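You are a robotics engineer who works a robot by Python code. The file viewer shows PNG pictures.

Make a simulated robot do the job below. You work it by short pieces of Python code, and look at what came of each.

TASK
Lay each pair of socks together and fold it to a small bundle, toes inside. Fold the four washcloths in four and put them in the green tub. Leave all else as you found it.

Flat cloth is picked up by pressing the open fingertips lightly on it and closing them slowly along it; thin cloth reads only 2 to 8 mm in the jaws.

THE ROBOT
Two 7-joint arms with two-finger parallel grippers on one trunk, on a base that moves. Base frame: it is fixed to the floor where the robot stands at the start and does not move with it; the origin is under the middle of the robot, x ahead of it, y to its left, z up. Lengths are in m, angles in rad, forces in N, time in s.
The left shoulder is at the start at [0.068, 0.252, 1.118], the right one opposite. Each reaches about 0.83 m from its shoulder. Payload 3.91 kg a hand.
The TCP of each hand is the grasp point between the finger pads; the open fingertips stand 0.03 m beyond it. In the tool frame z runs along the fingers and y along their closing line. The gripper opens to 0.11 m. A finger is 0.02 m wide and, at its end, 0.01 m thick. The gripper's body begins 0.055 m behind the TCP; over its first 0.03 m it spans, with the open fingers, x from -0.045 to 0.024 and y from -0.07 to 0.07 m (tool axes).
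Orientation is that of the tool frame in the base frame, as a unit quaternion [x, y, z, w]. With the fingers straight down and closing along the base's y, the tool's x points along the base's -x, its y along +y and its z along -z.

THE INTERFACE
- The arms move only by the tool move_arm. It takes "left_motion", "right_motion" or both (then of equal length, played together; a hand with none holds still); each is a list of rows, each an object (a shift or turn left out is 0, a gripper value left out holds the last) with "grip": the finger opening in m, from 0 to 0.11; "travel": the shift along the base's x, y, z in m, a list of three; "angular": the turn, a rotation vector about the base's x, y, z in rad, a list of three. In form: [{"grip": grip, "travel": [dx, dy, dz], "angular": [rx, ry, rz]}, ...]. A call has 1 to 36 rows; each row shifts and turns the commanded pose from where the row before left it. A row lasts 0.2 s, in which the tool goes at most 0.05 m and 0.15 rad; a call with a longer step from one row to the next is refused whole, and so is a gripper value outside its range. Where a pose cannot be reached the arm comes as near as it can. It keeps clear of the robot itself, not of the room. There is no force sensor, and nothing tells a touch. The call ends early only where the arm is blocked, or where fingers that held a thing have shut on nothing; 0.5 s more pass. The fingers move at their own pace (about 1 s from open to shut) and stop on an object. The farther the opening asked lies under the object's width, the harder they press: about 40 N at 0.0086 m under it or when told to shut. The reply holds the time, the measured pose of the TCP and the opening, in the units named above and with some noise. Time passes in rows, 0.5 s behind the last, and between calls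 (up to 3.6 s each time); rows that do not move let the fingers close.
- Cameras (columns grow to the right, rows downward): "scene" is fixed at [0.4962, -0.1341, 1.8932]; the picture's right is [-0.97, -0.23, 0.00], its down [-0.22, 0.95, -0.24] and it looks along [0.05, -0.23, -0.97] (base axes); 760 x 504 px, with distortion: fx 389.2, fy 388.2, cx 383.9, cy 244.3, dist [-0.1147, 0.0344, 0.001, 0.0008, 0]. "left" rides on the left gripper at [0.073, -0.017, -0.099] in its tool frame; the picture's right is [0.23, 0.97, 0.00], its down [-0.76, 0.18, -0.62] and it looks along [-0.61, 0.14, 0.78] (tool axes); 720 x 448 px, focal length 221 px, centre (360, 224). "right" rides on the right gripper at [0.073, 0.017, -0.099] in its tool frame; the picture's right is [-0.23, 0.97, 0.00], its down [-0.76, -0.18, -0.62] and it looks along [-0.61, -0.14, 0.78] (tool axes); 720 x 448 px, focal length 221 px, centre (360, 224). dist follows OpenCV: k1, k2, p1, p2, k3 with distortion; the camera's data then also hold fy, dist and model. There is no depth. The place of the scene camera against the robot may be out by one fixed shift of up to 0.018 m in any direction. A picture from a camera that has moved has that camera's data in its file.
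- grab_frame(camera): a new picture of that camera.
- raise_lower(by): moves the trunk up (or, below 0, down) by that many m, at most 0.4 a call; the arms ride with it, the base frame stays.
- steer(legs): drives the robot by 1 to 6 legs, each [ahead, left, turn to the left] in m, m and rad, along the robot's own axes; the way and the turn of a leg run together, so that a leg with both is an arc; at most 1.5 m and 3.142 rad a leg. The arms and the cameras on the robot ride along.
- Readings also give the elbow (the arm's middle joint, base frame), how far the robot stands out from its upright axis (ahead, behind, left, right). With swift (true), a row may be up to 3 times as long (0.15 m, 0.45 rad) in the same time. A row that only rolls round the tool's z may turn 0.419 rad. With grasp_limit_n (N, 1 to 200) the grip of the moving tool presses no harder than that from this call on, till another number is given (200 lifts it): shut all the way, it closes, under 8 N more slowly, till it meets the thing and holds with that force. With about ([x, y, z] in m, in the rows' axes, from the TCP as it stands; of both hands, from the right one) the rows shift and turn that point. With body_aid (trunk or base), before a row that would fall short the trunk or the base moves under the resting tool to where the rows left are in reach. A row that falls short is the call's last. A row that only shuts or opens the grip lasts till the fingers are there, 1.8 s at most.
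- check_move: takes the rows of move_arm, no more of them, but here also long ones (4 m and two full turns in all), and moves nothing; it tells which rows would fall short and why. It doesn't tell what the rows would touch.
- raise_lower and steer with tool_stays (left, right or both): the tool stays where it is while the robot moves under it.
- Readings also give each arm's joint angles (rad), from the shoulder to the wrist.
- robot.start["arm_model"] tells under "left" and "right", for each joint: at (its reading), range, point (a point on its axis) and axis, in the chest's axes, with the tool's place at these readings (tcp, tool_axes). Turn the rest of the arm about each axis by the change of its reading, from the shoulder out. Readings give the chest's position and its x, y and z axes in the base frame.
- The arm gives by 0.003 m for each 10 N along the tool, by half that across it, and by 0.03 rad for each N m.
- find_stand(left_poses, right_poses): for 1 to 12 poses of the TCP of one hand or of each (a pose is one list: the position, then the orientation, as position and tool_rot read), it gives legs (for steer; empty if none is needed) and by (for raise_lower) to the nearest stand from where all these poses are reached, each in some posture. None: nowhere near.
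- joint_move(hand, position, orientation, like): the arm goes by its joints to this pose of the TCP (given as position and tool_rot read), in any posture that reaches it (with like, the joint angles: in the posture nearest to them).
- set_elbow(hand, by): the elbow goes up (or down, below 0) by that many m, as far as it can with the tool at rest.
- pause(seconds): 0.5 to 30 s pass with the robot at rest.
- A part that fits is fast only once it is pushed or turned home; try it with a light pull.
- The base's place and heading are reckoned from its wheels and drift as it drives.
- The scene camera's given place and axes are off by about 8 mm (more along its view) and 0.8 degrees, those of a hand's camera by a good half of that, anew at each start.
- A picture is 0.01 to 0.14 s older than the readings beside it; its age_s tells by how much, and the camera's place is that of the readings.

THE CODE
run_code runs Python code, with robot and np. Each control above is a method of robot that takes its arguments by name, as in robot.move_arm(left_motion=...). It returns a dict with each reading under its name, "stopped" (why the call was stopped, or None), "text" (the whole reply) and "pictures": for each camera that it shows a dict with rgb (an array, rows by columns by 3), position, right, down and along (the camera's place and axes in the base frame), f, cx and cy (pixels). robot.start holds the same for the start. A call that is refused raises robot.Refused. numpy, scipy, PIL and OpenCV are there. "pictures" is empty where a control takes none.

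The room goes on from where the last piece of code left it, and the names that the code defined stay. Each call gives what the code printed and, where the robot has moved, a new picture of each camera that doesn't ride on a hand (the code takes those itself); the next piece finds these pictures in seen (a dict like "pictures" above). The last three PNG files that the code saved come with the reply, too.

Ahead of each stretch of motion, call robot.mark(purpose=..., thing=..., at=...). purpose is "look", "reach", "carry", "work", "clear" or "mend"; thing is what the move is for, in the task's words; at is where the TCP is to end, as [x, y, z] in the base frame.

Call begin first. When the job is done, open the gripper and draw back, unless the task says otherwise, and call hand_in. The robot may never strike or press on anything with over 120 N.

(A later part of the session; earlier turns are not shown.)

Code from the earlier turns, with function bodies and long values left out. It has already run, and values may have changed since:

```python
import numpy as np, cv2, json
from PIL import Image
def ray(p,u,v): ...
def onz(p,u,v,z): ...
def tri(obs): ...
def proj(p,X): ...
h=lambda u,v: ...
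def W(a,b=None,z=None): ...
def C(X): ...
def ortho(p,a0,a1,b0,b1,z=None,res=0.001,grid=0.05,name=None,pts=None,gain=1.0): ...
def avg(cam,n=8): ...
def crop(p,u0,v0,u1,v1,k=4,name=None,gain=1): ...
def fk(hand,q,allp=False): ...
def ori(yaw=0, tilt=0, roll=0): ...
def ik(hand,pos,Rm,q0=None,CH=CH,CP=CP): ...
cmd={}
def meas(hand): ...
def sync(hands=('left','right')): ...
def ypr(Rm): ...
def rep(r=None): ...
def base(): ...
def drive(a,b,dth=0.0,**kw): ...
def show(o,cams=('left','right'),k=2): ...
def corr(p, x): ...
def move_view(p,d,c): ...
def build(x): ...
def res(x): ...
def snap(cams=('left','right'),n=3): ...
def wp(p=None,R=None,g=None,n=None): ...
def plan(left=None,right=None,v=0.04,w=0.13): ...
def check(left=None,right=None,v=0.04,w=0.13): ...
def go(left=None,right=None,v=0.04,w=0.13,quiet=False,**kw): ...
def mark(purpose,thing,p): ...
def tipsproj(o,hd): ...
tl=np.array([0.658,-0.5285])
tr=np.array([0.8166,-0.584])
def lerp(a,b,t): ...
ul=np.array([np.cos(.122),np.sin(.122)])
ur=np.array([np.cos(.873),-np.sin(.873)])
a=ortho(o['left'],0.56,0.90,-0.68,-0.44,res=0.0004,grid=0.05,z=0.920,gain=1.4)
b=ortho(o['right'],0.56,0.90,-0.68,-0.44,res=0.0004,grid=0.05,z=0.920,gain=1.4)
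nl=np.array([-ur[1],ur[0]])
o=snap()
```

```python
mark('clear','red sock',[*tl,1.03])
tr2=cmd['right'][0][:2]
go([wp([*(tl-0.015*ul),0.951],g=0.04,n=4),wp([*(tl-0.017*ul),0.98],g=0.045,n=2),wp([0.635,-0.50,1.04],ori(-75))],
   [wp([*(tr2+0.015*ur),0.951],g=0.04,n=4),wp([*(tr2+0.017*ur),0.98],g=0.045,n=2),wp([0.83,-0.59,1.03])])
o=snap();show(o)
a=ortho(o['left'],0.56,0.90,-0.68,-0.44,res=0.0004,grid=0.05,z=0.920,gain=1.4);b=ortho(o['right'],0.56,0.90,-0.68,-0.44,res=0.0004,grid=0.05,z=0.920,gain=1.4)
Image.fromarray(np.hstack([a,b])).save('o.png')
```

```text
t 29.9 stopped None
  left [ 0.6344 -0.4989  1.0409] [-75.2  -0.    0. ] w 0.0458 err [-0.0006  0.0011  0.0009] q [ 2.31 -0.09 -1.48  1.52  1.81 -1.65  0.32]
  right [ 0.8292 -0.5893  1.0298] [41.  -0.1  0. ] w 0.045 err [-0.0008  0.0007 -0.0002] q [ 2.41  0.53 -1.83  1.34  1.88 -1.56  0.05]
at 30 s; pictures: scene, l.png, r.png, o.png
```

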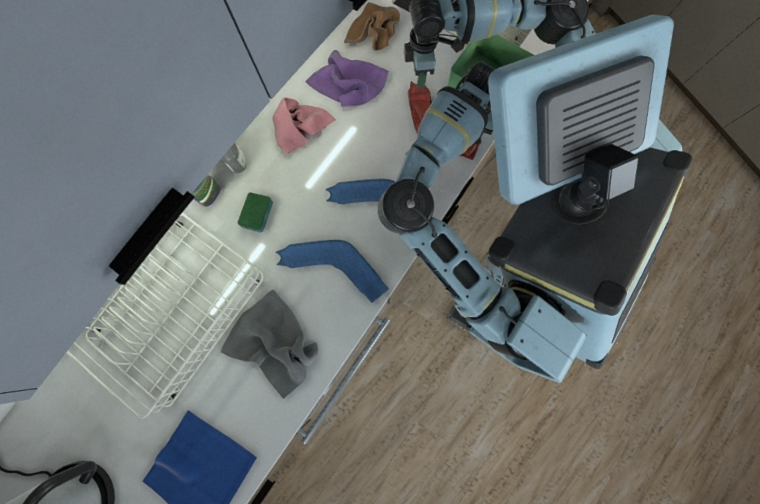

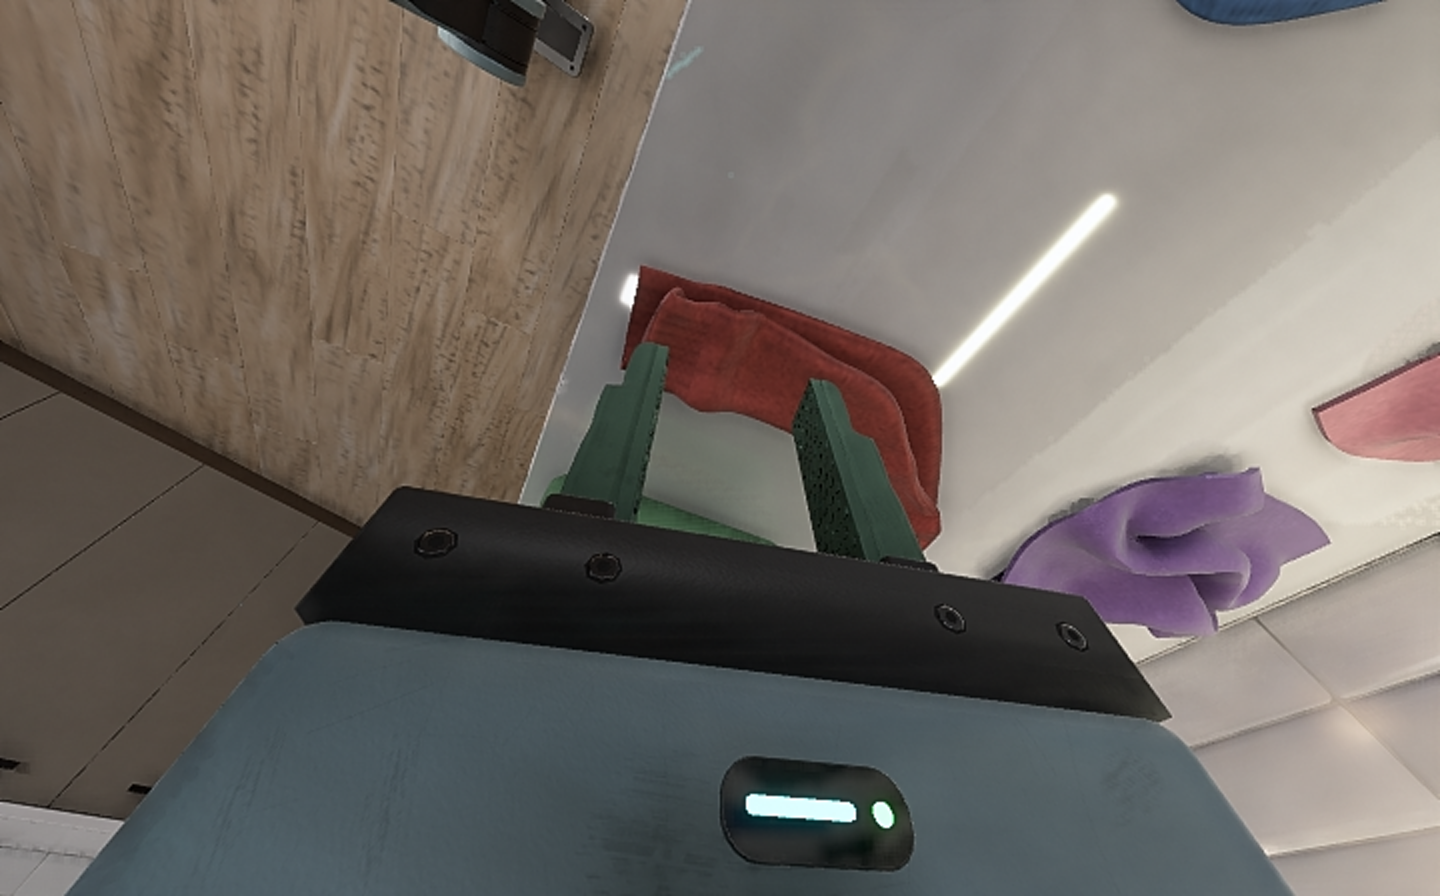

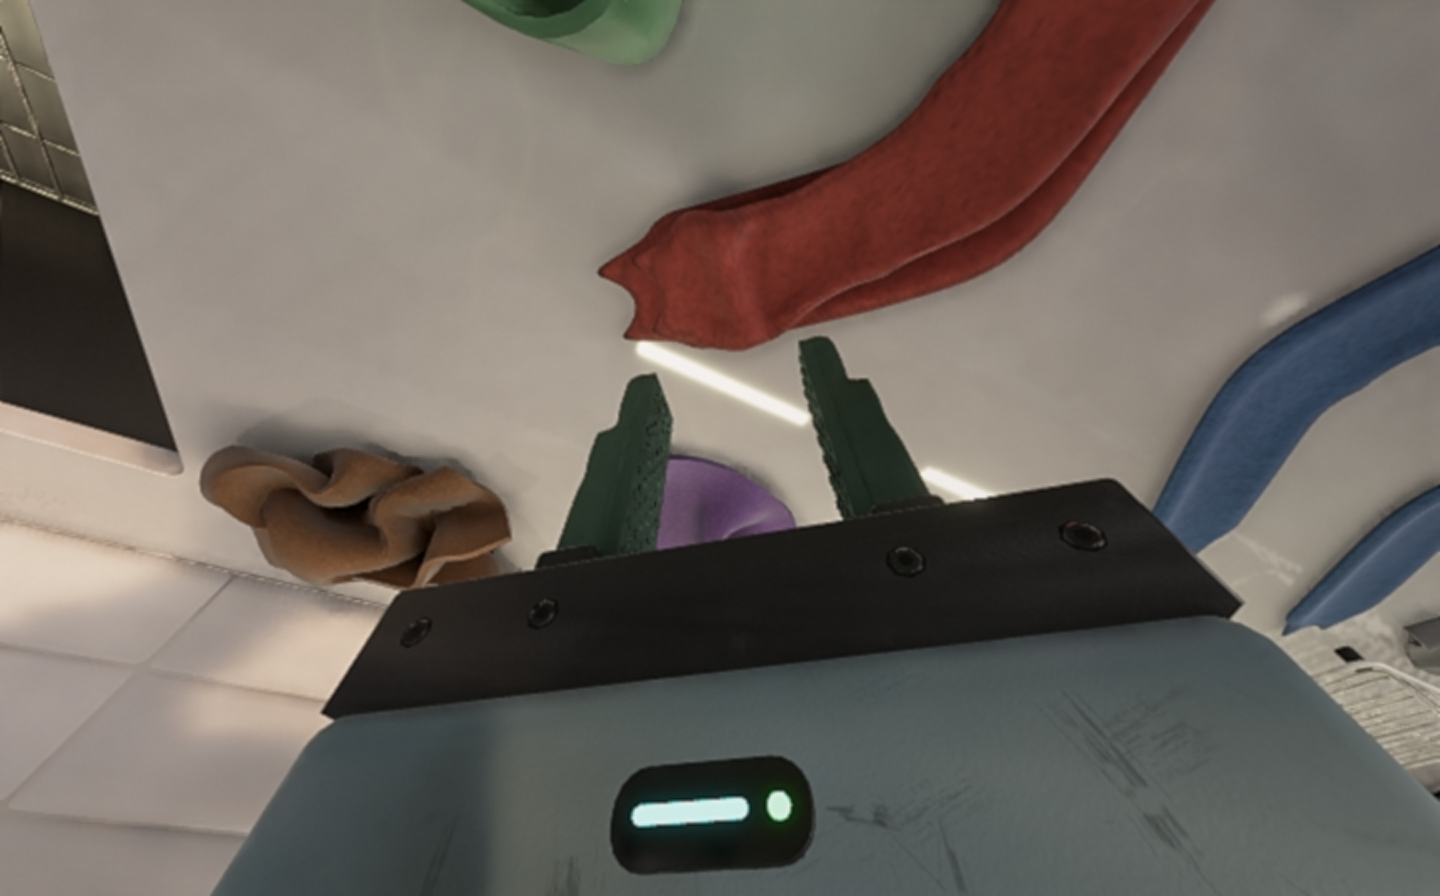

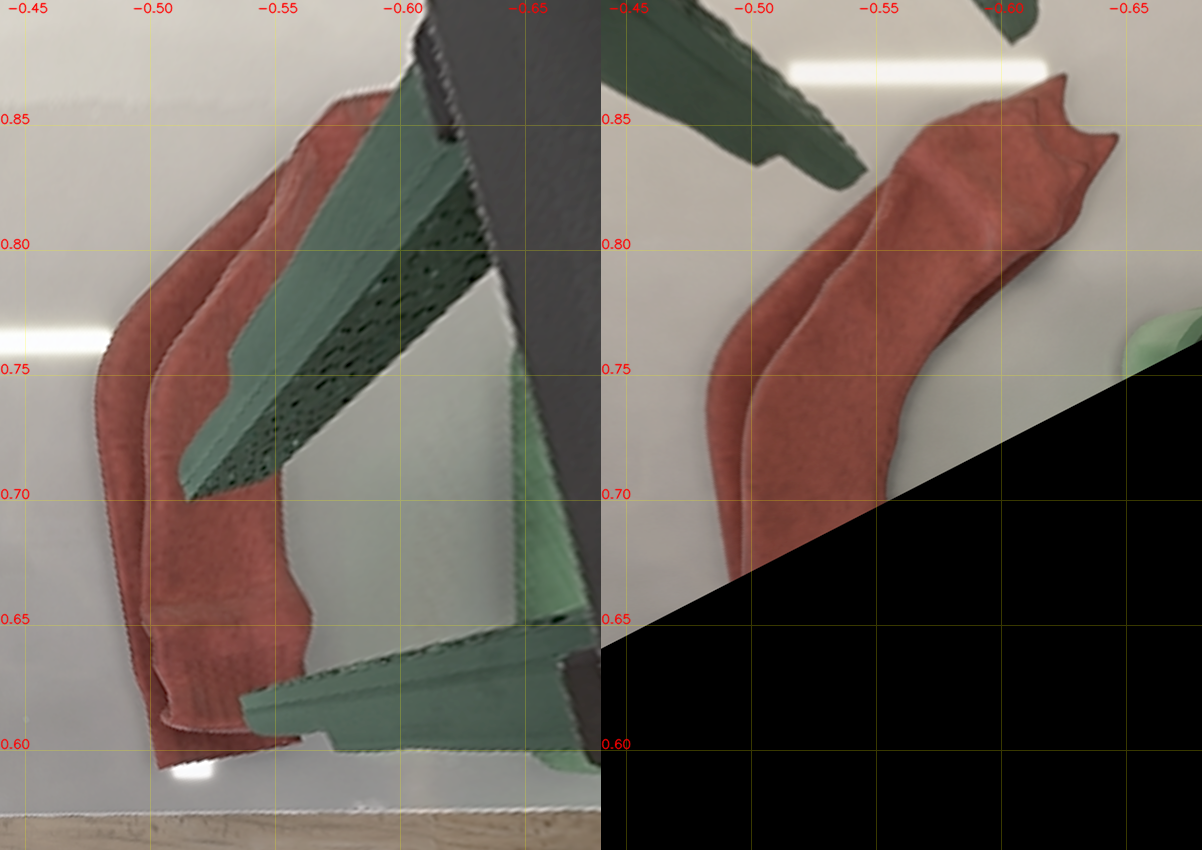

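```python
def tw(p,R,g=None,n=None): return wp(np.array(p,float)-0.03*R[:,2],R,g,n)   # waypoint by fingertip centre
def tip(hd,m=True):
    p,Rm=meas(hd) if m else cmd[hd];return p+0.03*Rm[:,2]
toe=np.array([0.858,-0.636]);c0=toe-0.0435*ur
R0=ori(41,0,4)
mark('reach','red socks',[*c0,0.945])
go([wp([0.63,-0.43,1.045],ori(-80)),wp([0.625,-0.40,1.04],ori(-83))],[tw([*c0,0.93],R0,0.037,n=3),tw([*c0,0.9128],R0,n=3)])
print(tip('right'))
o=snap(('right',));show(o,('right',))
```

```text
t 32.3 stopped None
  left [ 0.6251 -0.3996  1.0409] [-83.3  -0.2  -0.1] w 0.0458 err [0.0001 0.0004 0.0009] q [ 2.28  0.21 -1.45  1.85  1.82 -1.67  0.22]
  right [ 0.8311 -0.6028  0.9468] [40.9 -0.1  3.6] w 0.0369 err [-0.0003  0.0014  0.0041] q [ 2.26  0.58 -1.84  1.35  1.83 -1.45  0.01]
[ 0.8299 -0.6014  0.9169]
at 34 s; pictures: scene, r.png
```

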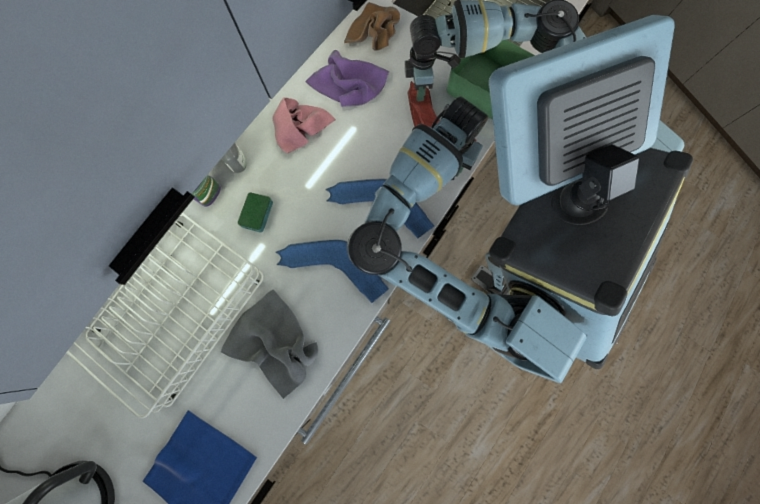

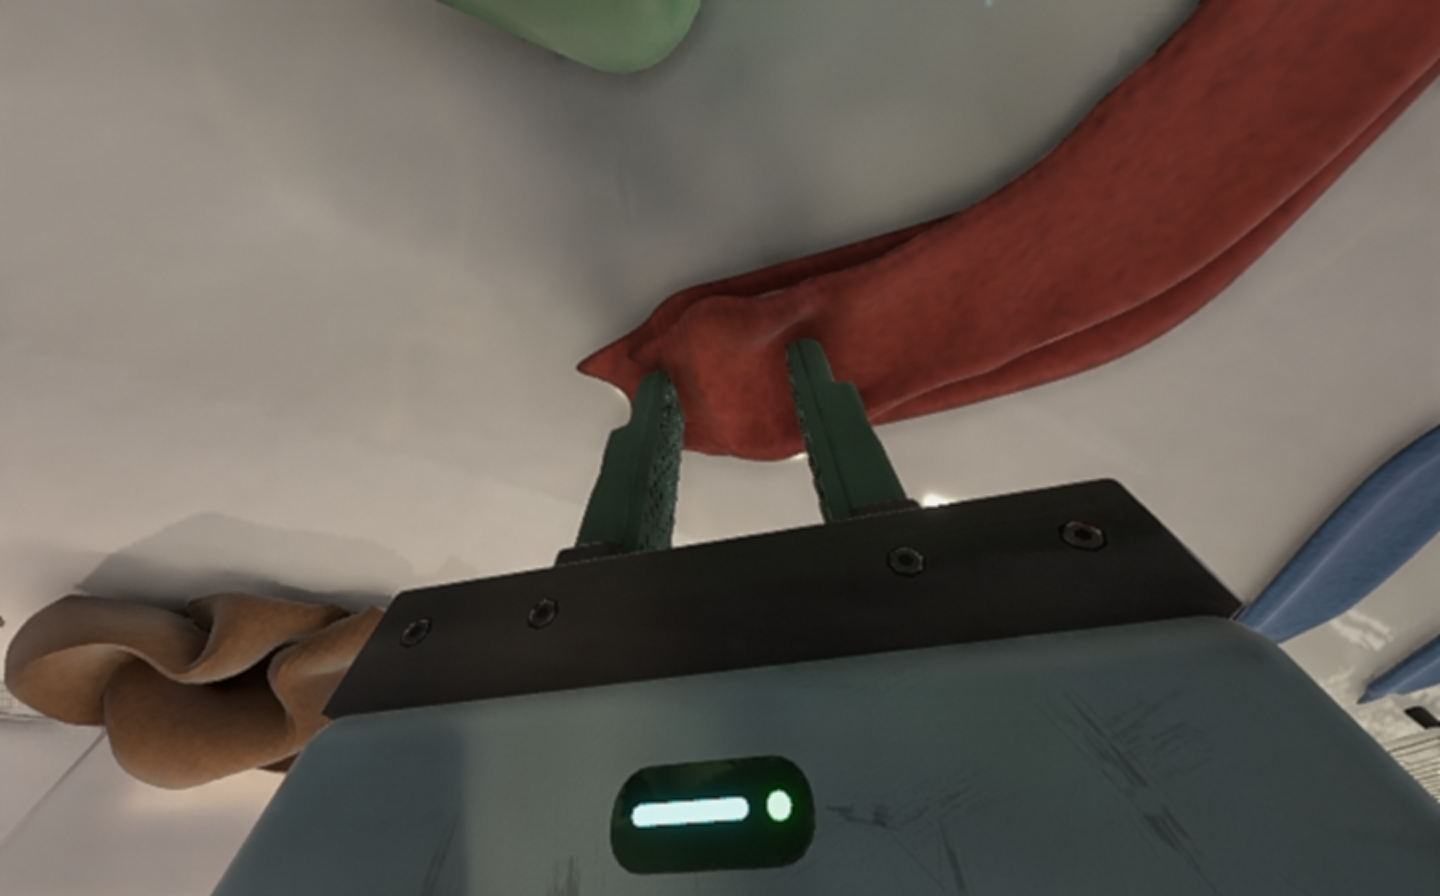

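```python
c1=c0-0.014*ur
mark('work','red socks',[0.747,-0.534,0.96])
go(right=[tw([*c1,0.9135],ori(41,0,2),0.0,n=8),wp(n=2)])
F=np.array([0.785,-0.552])
go(right=[tw([*(c1-0.006*ur),0.935],ori(43,0,0),n=2),tw([*lerp(c1,F,0.5),0.955],ori(47,0,-6),n=2)])
o=snap();show(o)
```

```text
t 36.6 stopped None
  left [ 0.6248 -0.3996  1.0411] [-83.3  -0.2  -0.1] w 0.0458 err [-0.0002  0.0004  0.0011] q [ 2.28  0.21 -1.45  1.85  1.83 -1.67  0.22]
  right [ 0.8221 -0.592   0.9469] [40.8  0.2  1.9] w 0.0049 err [0.0004 0.0007 0.0034] q [ 2.29  0.57 -1.88  1.42  1.82 -1.42  0.08]
t 38.1 stopped None
  left [ 0.6251 -0.3996  1.041 ] [-83.3  -0.2  -0.1] w 0.0458 err [0.0001 0.0004 0.001 ] q [ 2.28  0.21 -1.45  1.85  1.83 -1.67  0.22]
  right [ 0.8001 -0.5684  0.9845] [47.2  0.1 -6.1] w 0.0032 err [-0.0006  0.0014 -0.0003] q [ 2.39  0.56 -1.87  1.59  1.74 -1.46  0.15]
at 38 s; pictures: scene, l.png, r.png
```

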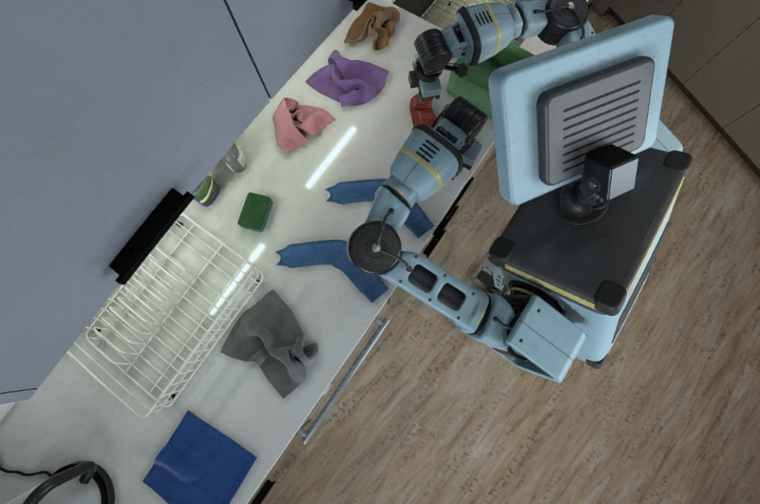

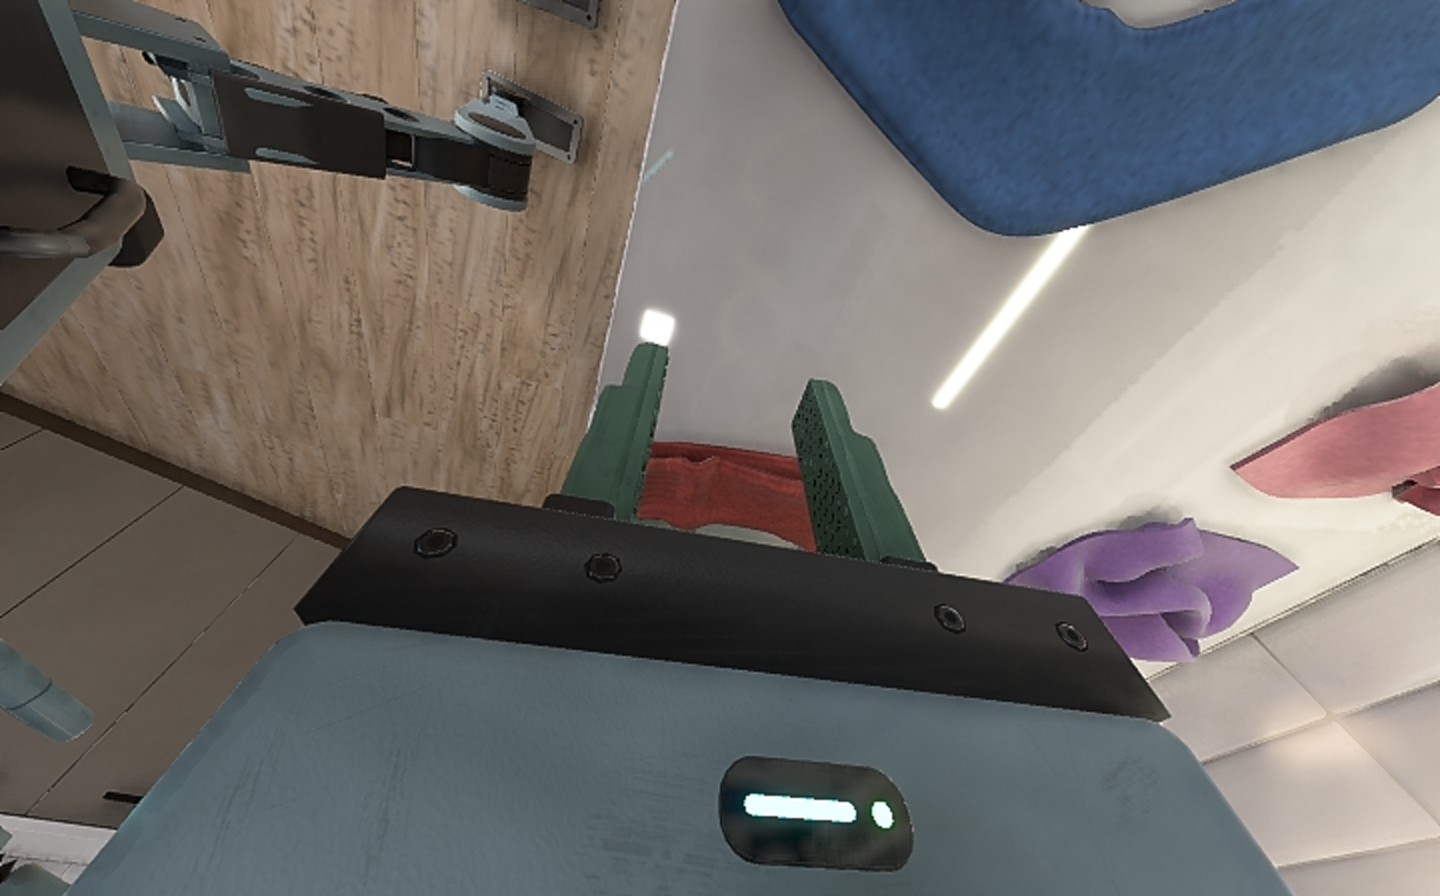

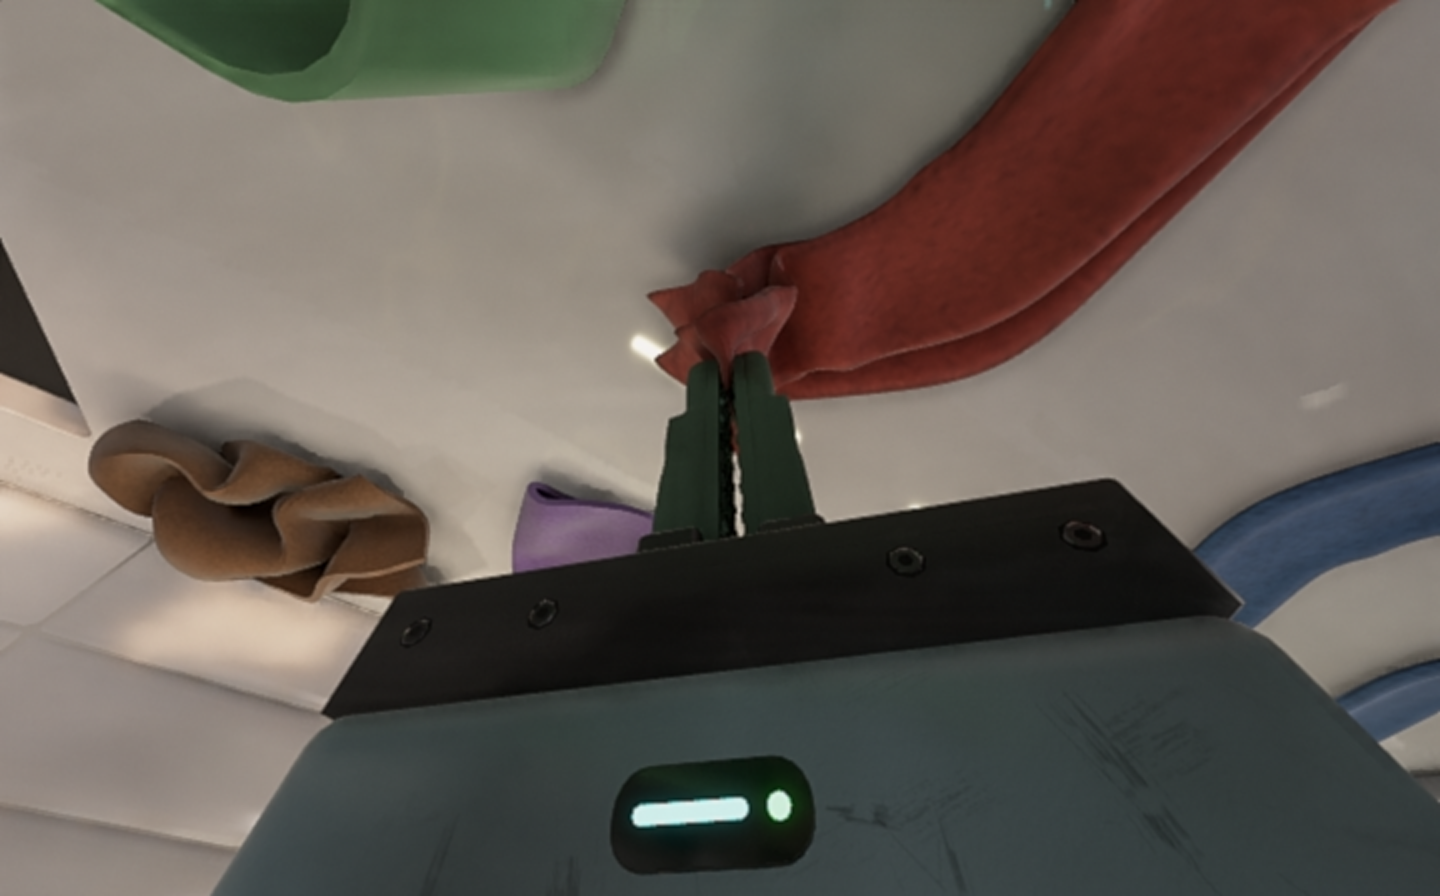

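```python
s=snap(('scene',),6)
crop(s['scene'],390,60,470,150,11,'a.png',1.4)
crop(o['right'],270,90,470,230,7,'b.png',1.7)
for z in (0.914,0.925,0.935,0.945):
    X=[onz(o['right'],*h(*uv),z) for uv in[(647,296),(655,361)]];print(z,[C(x) for x in X],np.linalg.norm(X[0]-X[1]),[((proj(s['scene'],x)-[390,60]+.5)*11).round() for x in X])
print(tip('right'),((proj(s['scene'],W(tip('right')))-[390,60]+.5)*11))
```

```text
0.914 [array([ 0.812 , -0.6073,  0.914 ]), array([ 0.8355, -0.5913,  0.914 ])] 0.028466307334248823 [array([392., 390.]), array([286., 388.])]
0.925 [array([ 0.8066, -0.6071,  0.925 ]), array([ 0.8286, -0.5922,  0.925 ])] 0.026578883611326154 [array([412., 375.]), array([313., 373.])]
0.935 [array([ 0.8017, -0.607 ,  0.935 ]), array([ 0.8223, -0.593 ,  0.935 ])] 0.024863043863214685 [array([432., 362.]), array([337., 360.])]
0.945 [array([ 0.7969, -0.6068,  0.945 ]), array([ 0.816 , -0.5938,  0.945 ])] 0.0231472041151033 [array([451., 348.]), array([362., 346.])]
[ 0.8025 -0.5706  0.9547] [360.6319 410.3076]
at 38 s; pictures: a.png, b.png
```

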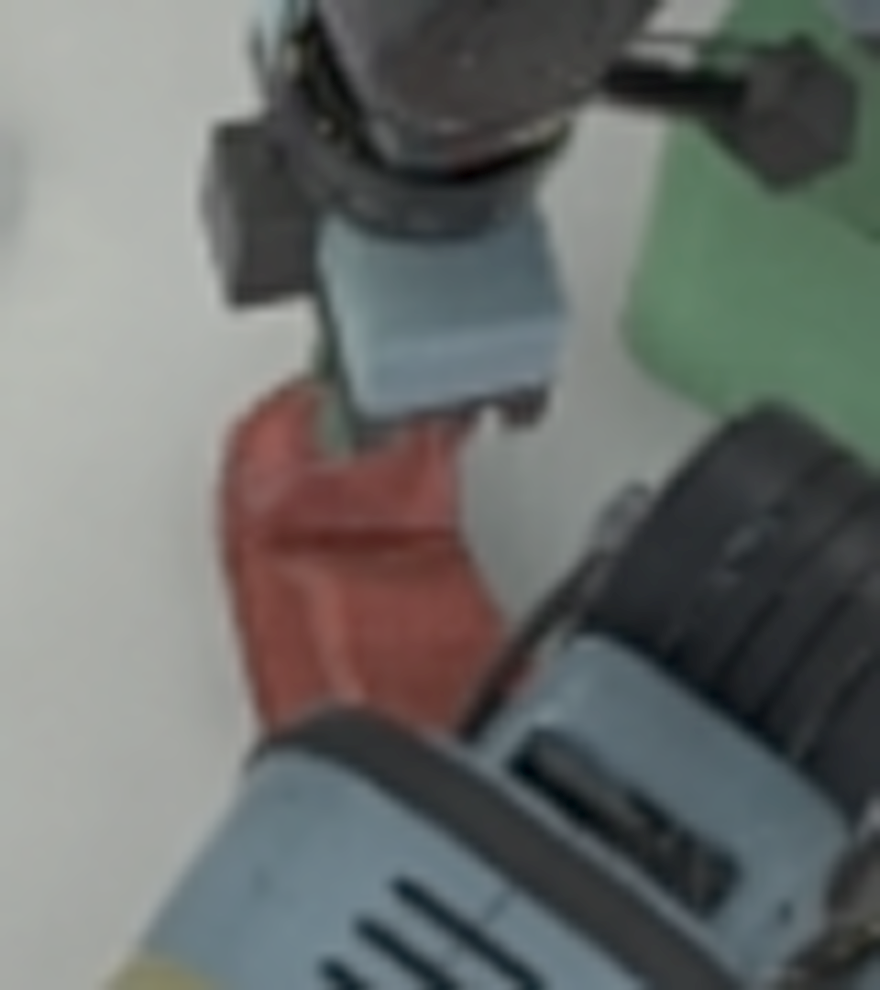

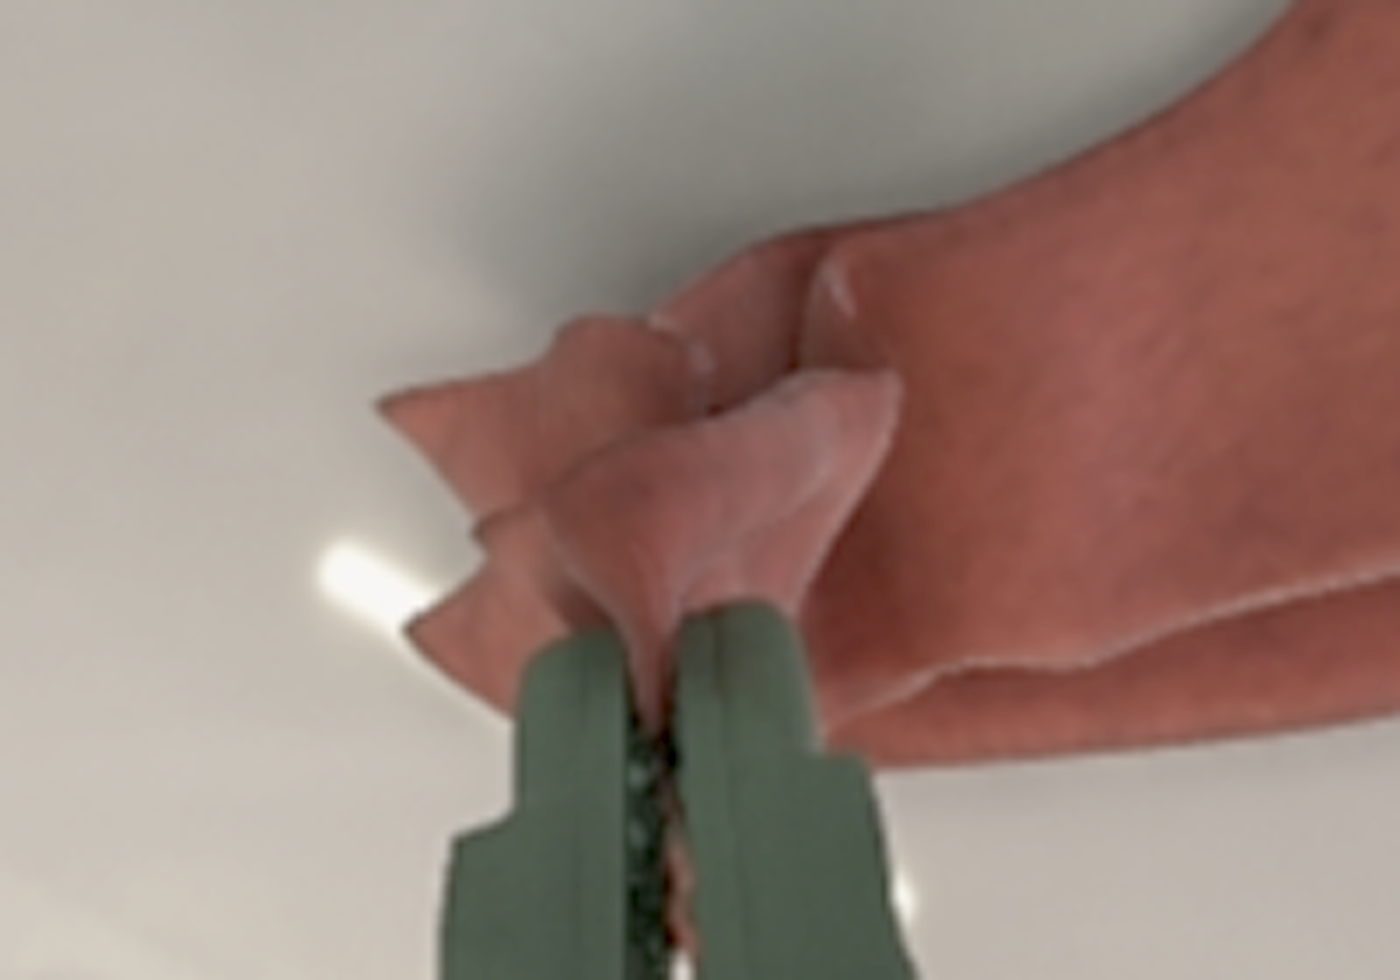

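```python
E=np.array([0.733,-0.527])
Lw=[wp([0.62,-0.38,1.05]),wp([0.615,-0.36,1.055]),wp([0.61,-0.35,1.06]),wp([0.61,-0.35,1.06])]
Rw=[tw([0.782,-0.552,0.968],ori(54,0,-15),n=2),tw([0.760,-0.540,0.965],ori(61,0,-25),n=2),tw([0.742,-0.531,0.952],ori(66,0,-33),n=2),tw([*E,0.938],ori(68,0,-36),n=2)]
check(Lw,Rw)
go(Lw,Rw)
o=snap(('left','right','scene'));show(o,('right',));crop(o['scene'],390,60,490,170,9,'a.png',1.4);
```

```text
8 rows: every row is in reach
t 41.1 stopped None
  left [ 0.6094 -0.3502  1.0609] [-83.3  -0.2  -0.1] w 0.0458 err [-0.0006 -0.0002  0.0009] q [ 2.32  0.35 -1.41  1.99  1.9  -1.69  0.23]
  right [ 0.7156 -0.5185  0.9624] [ 68.1   0.  -36.3] w 0.0032 err [-0.0011  0.0019  0.0001] q [ 2.49  0.46 -2.02  2.19  1.18 -1.46  0.56]
at 41 s; pictures: scene, r.png, a.png
```

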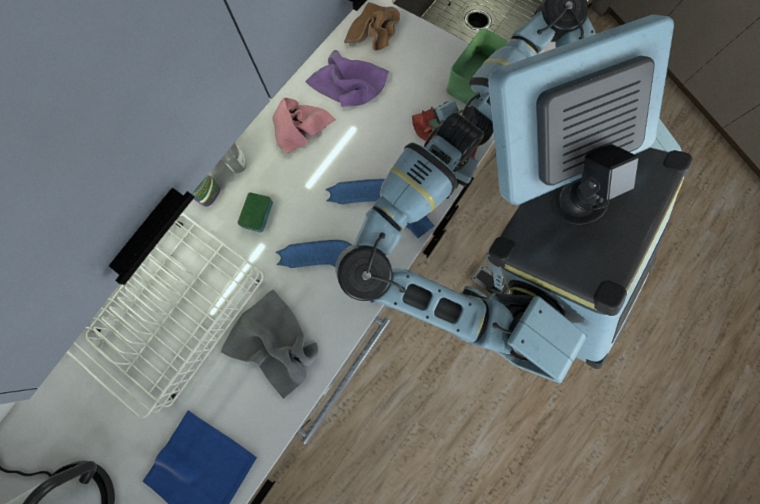

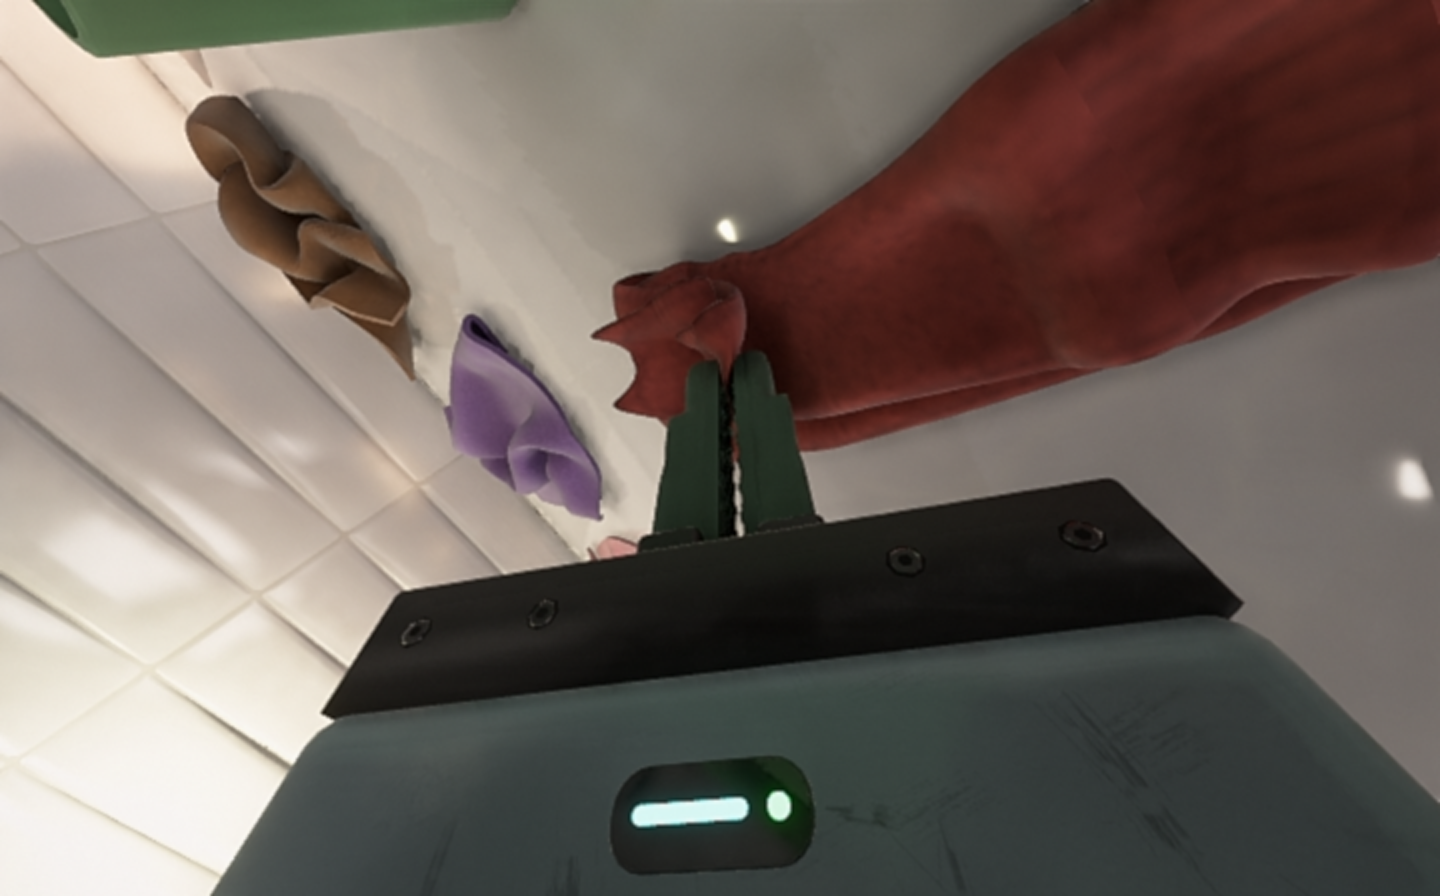

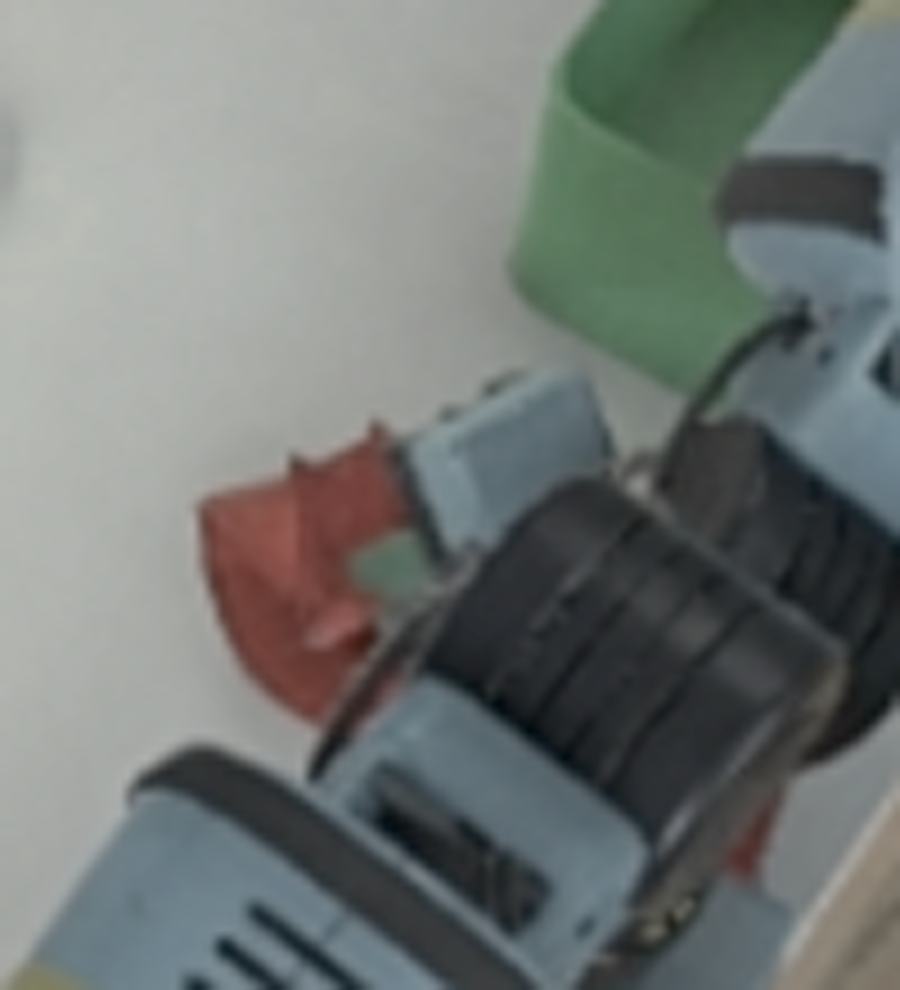

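```python
mark('clear','red socks',[0.68,-0.52,1.0])
R1=cmd['right'][1];t0=tip('right',False)
up=R1@np.array([0,-1,0.]);print(up)
t1=t0+np.array([-0.008,0.003,0])
go(right=[tw(t1,R1,n=1),tw(t1+0.014*up,R1,0.04,n=3),tw(t1+0.014*up-0.035*R1[:,2],R1,n=2),tw([0.68,-0.525,1.0],ori(80,0,-15),n=3)])
o=snap(('right','scene'));show(o,('right',));crop(o['scene'],390,60,490,170,9,'a.png',1.4);
```

```text
[ 0.7501 -0.3031  0.5878]
t 43.6 stopped None
  left [ 0.6093 -0.3493  1.0605] [-83.3  -0.1  -0.1] w 0.0458 err [-0.0007  0.0007  0.0005] q [ 2.32  0.36 -1.41  2.    1.9  -1.69  0.23]
  right [ 0.6716 -0.5221  1.0296] [ 80.4   0.2 -14.9] w 0.0405 err [-0.0008  0.0015  0.0006] q [ 2.57  0.64 -1.81  2.16  1.68 -1.43  0.07]
at 44 s; pictures: scene, r.png, a.png
```

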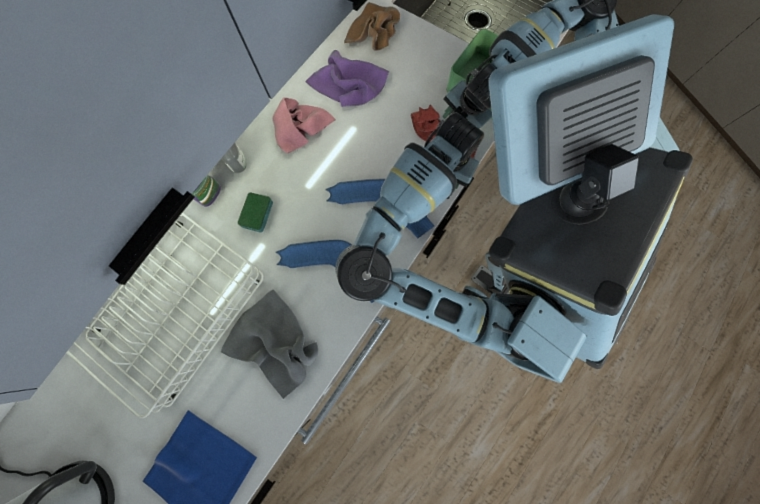

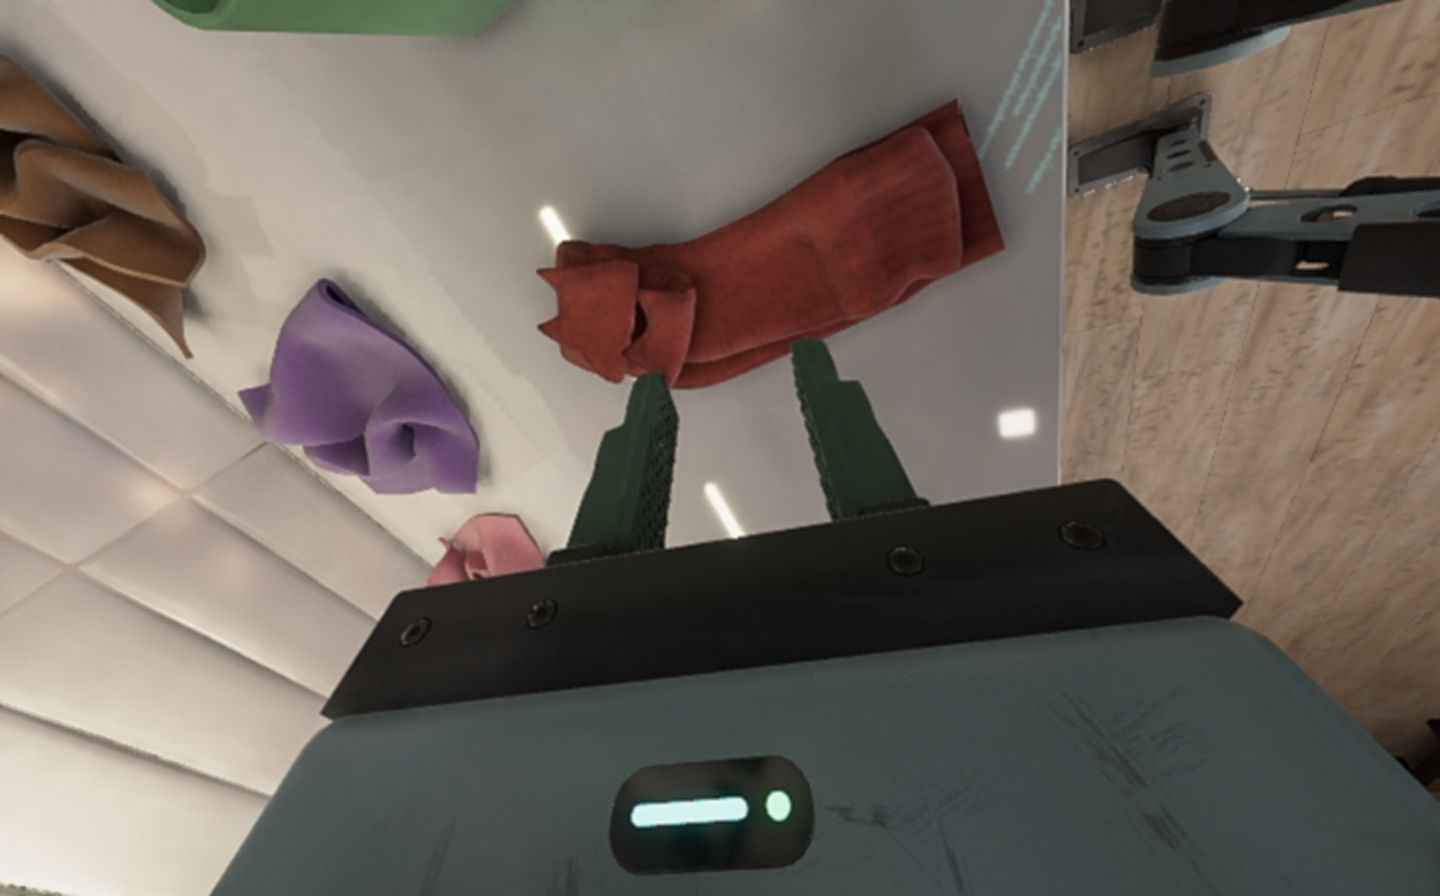

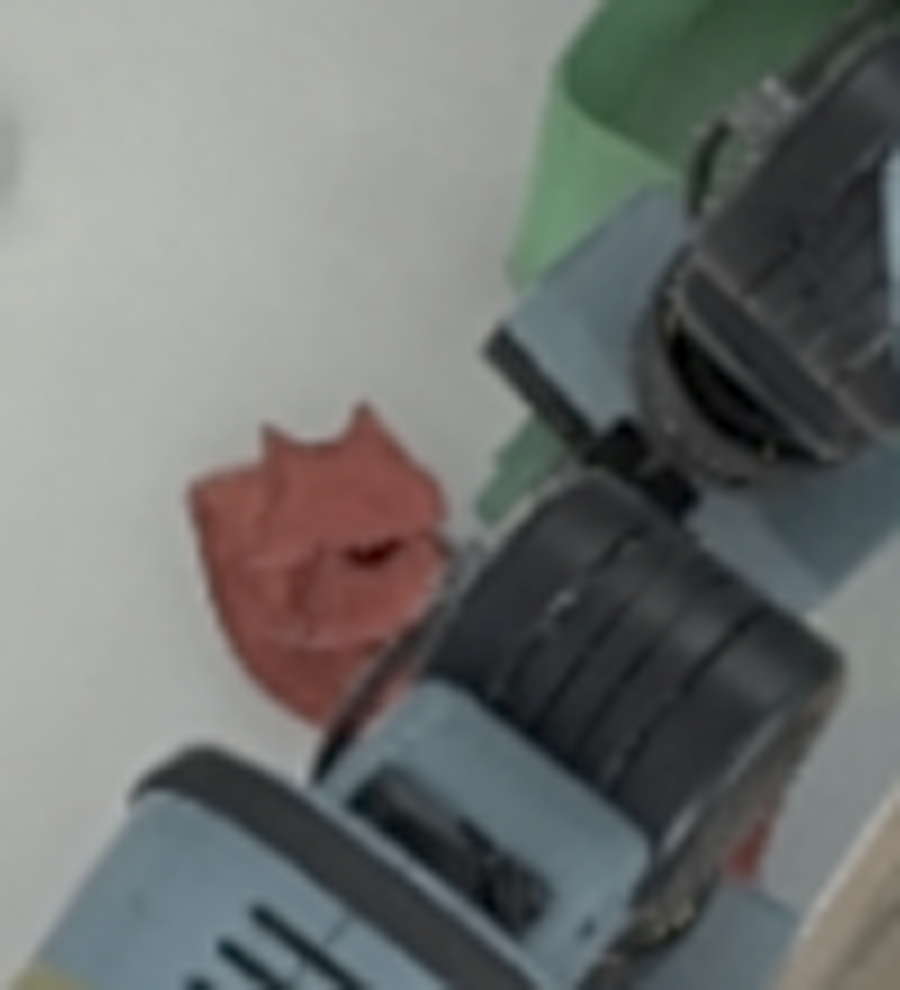

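```python
def cs(p,u0,v0,k):return lambda u,v:(p,(u+.5)/k-.5+u0,(v+.5)/k-.5+v0)
f=cs(o['scene'],390,60,9)
for a,b in [((365,400),(537,270)),((268,423),(537,327)),((443,520),(637,262)),((190,487),(562,355))]:
    X,e=tri([f(*a),(o['right'],*h(*b))]);print(C(X),e)
a=ortho(o['right'],0.56,0.84,-0.64,-0.44,res=0.0003,grid=0.05,z=0.918,gain=1.5);b=ortho(o['right'],0.56,0.84,-0.64,-0.44,res=0.0003,grid=0.05,z=0.935,gain=1.5)
Image.fromarray(np.hstack([a,b])).save('o.png')
crop(o['right'],250,100,390,210,9,'b.png',1.7);
```

```text
[ 0.7745 -0.5711  0.9414] [0.0008, 0.0008]
[ 0.7956 -0.5472  0.9403] [0.0003, 0.0003]
[ 0.7331 -0.556   0.9285] [0.0014, 0.0014]
[ 0.8084 -0.5237  0.923 ] [0.0001, 0.0001]
at 44 s; pictures: o.png, b.png
```

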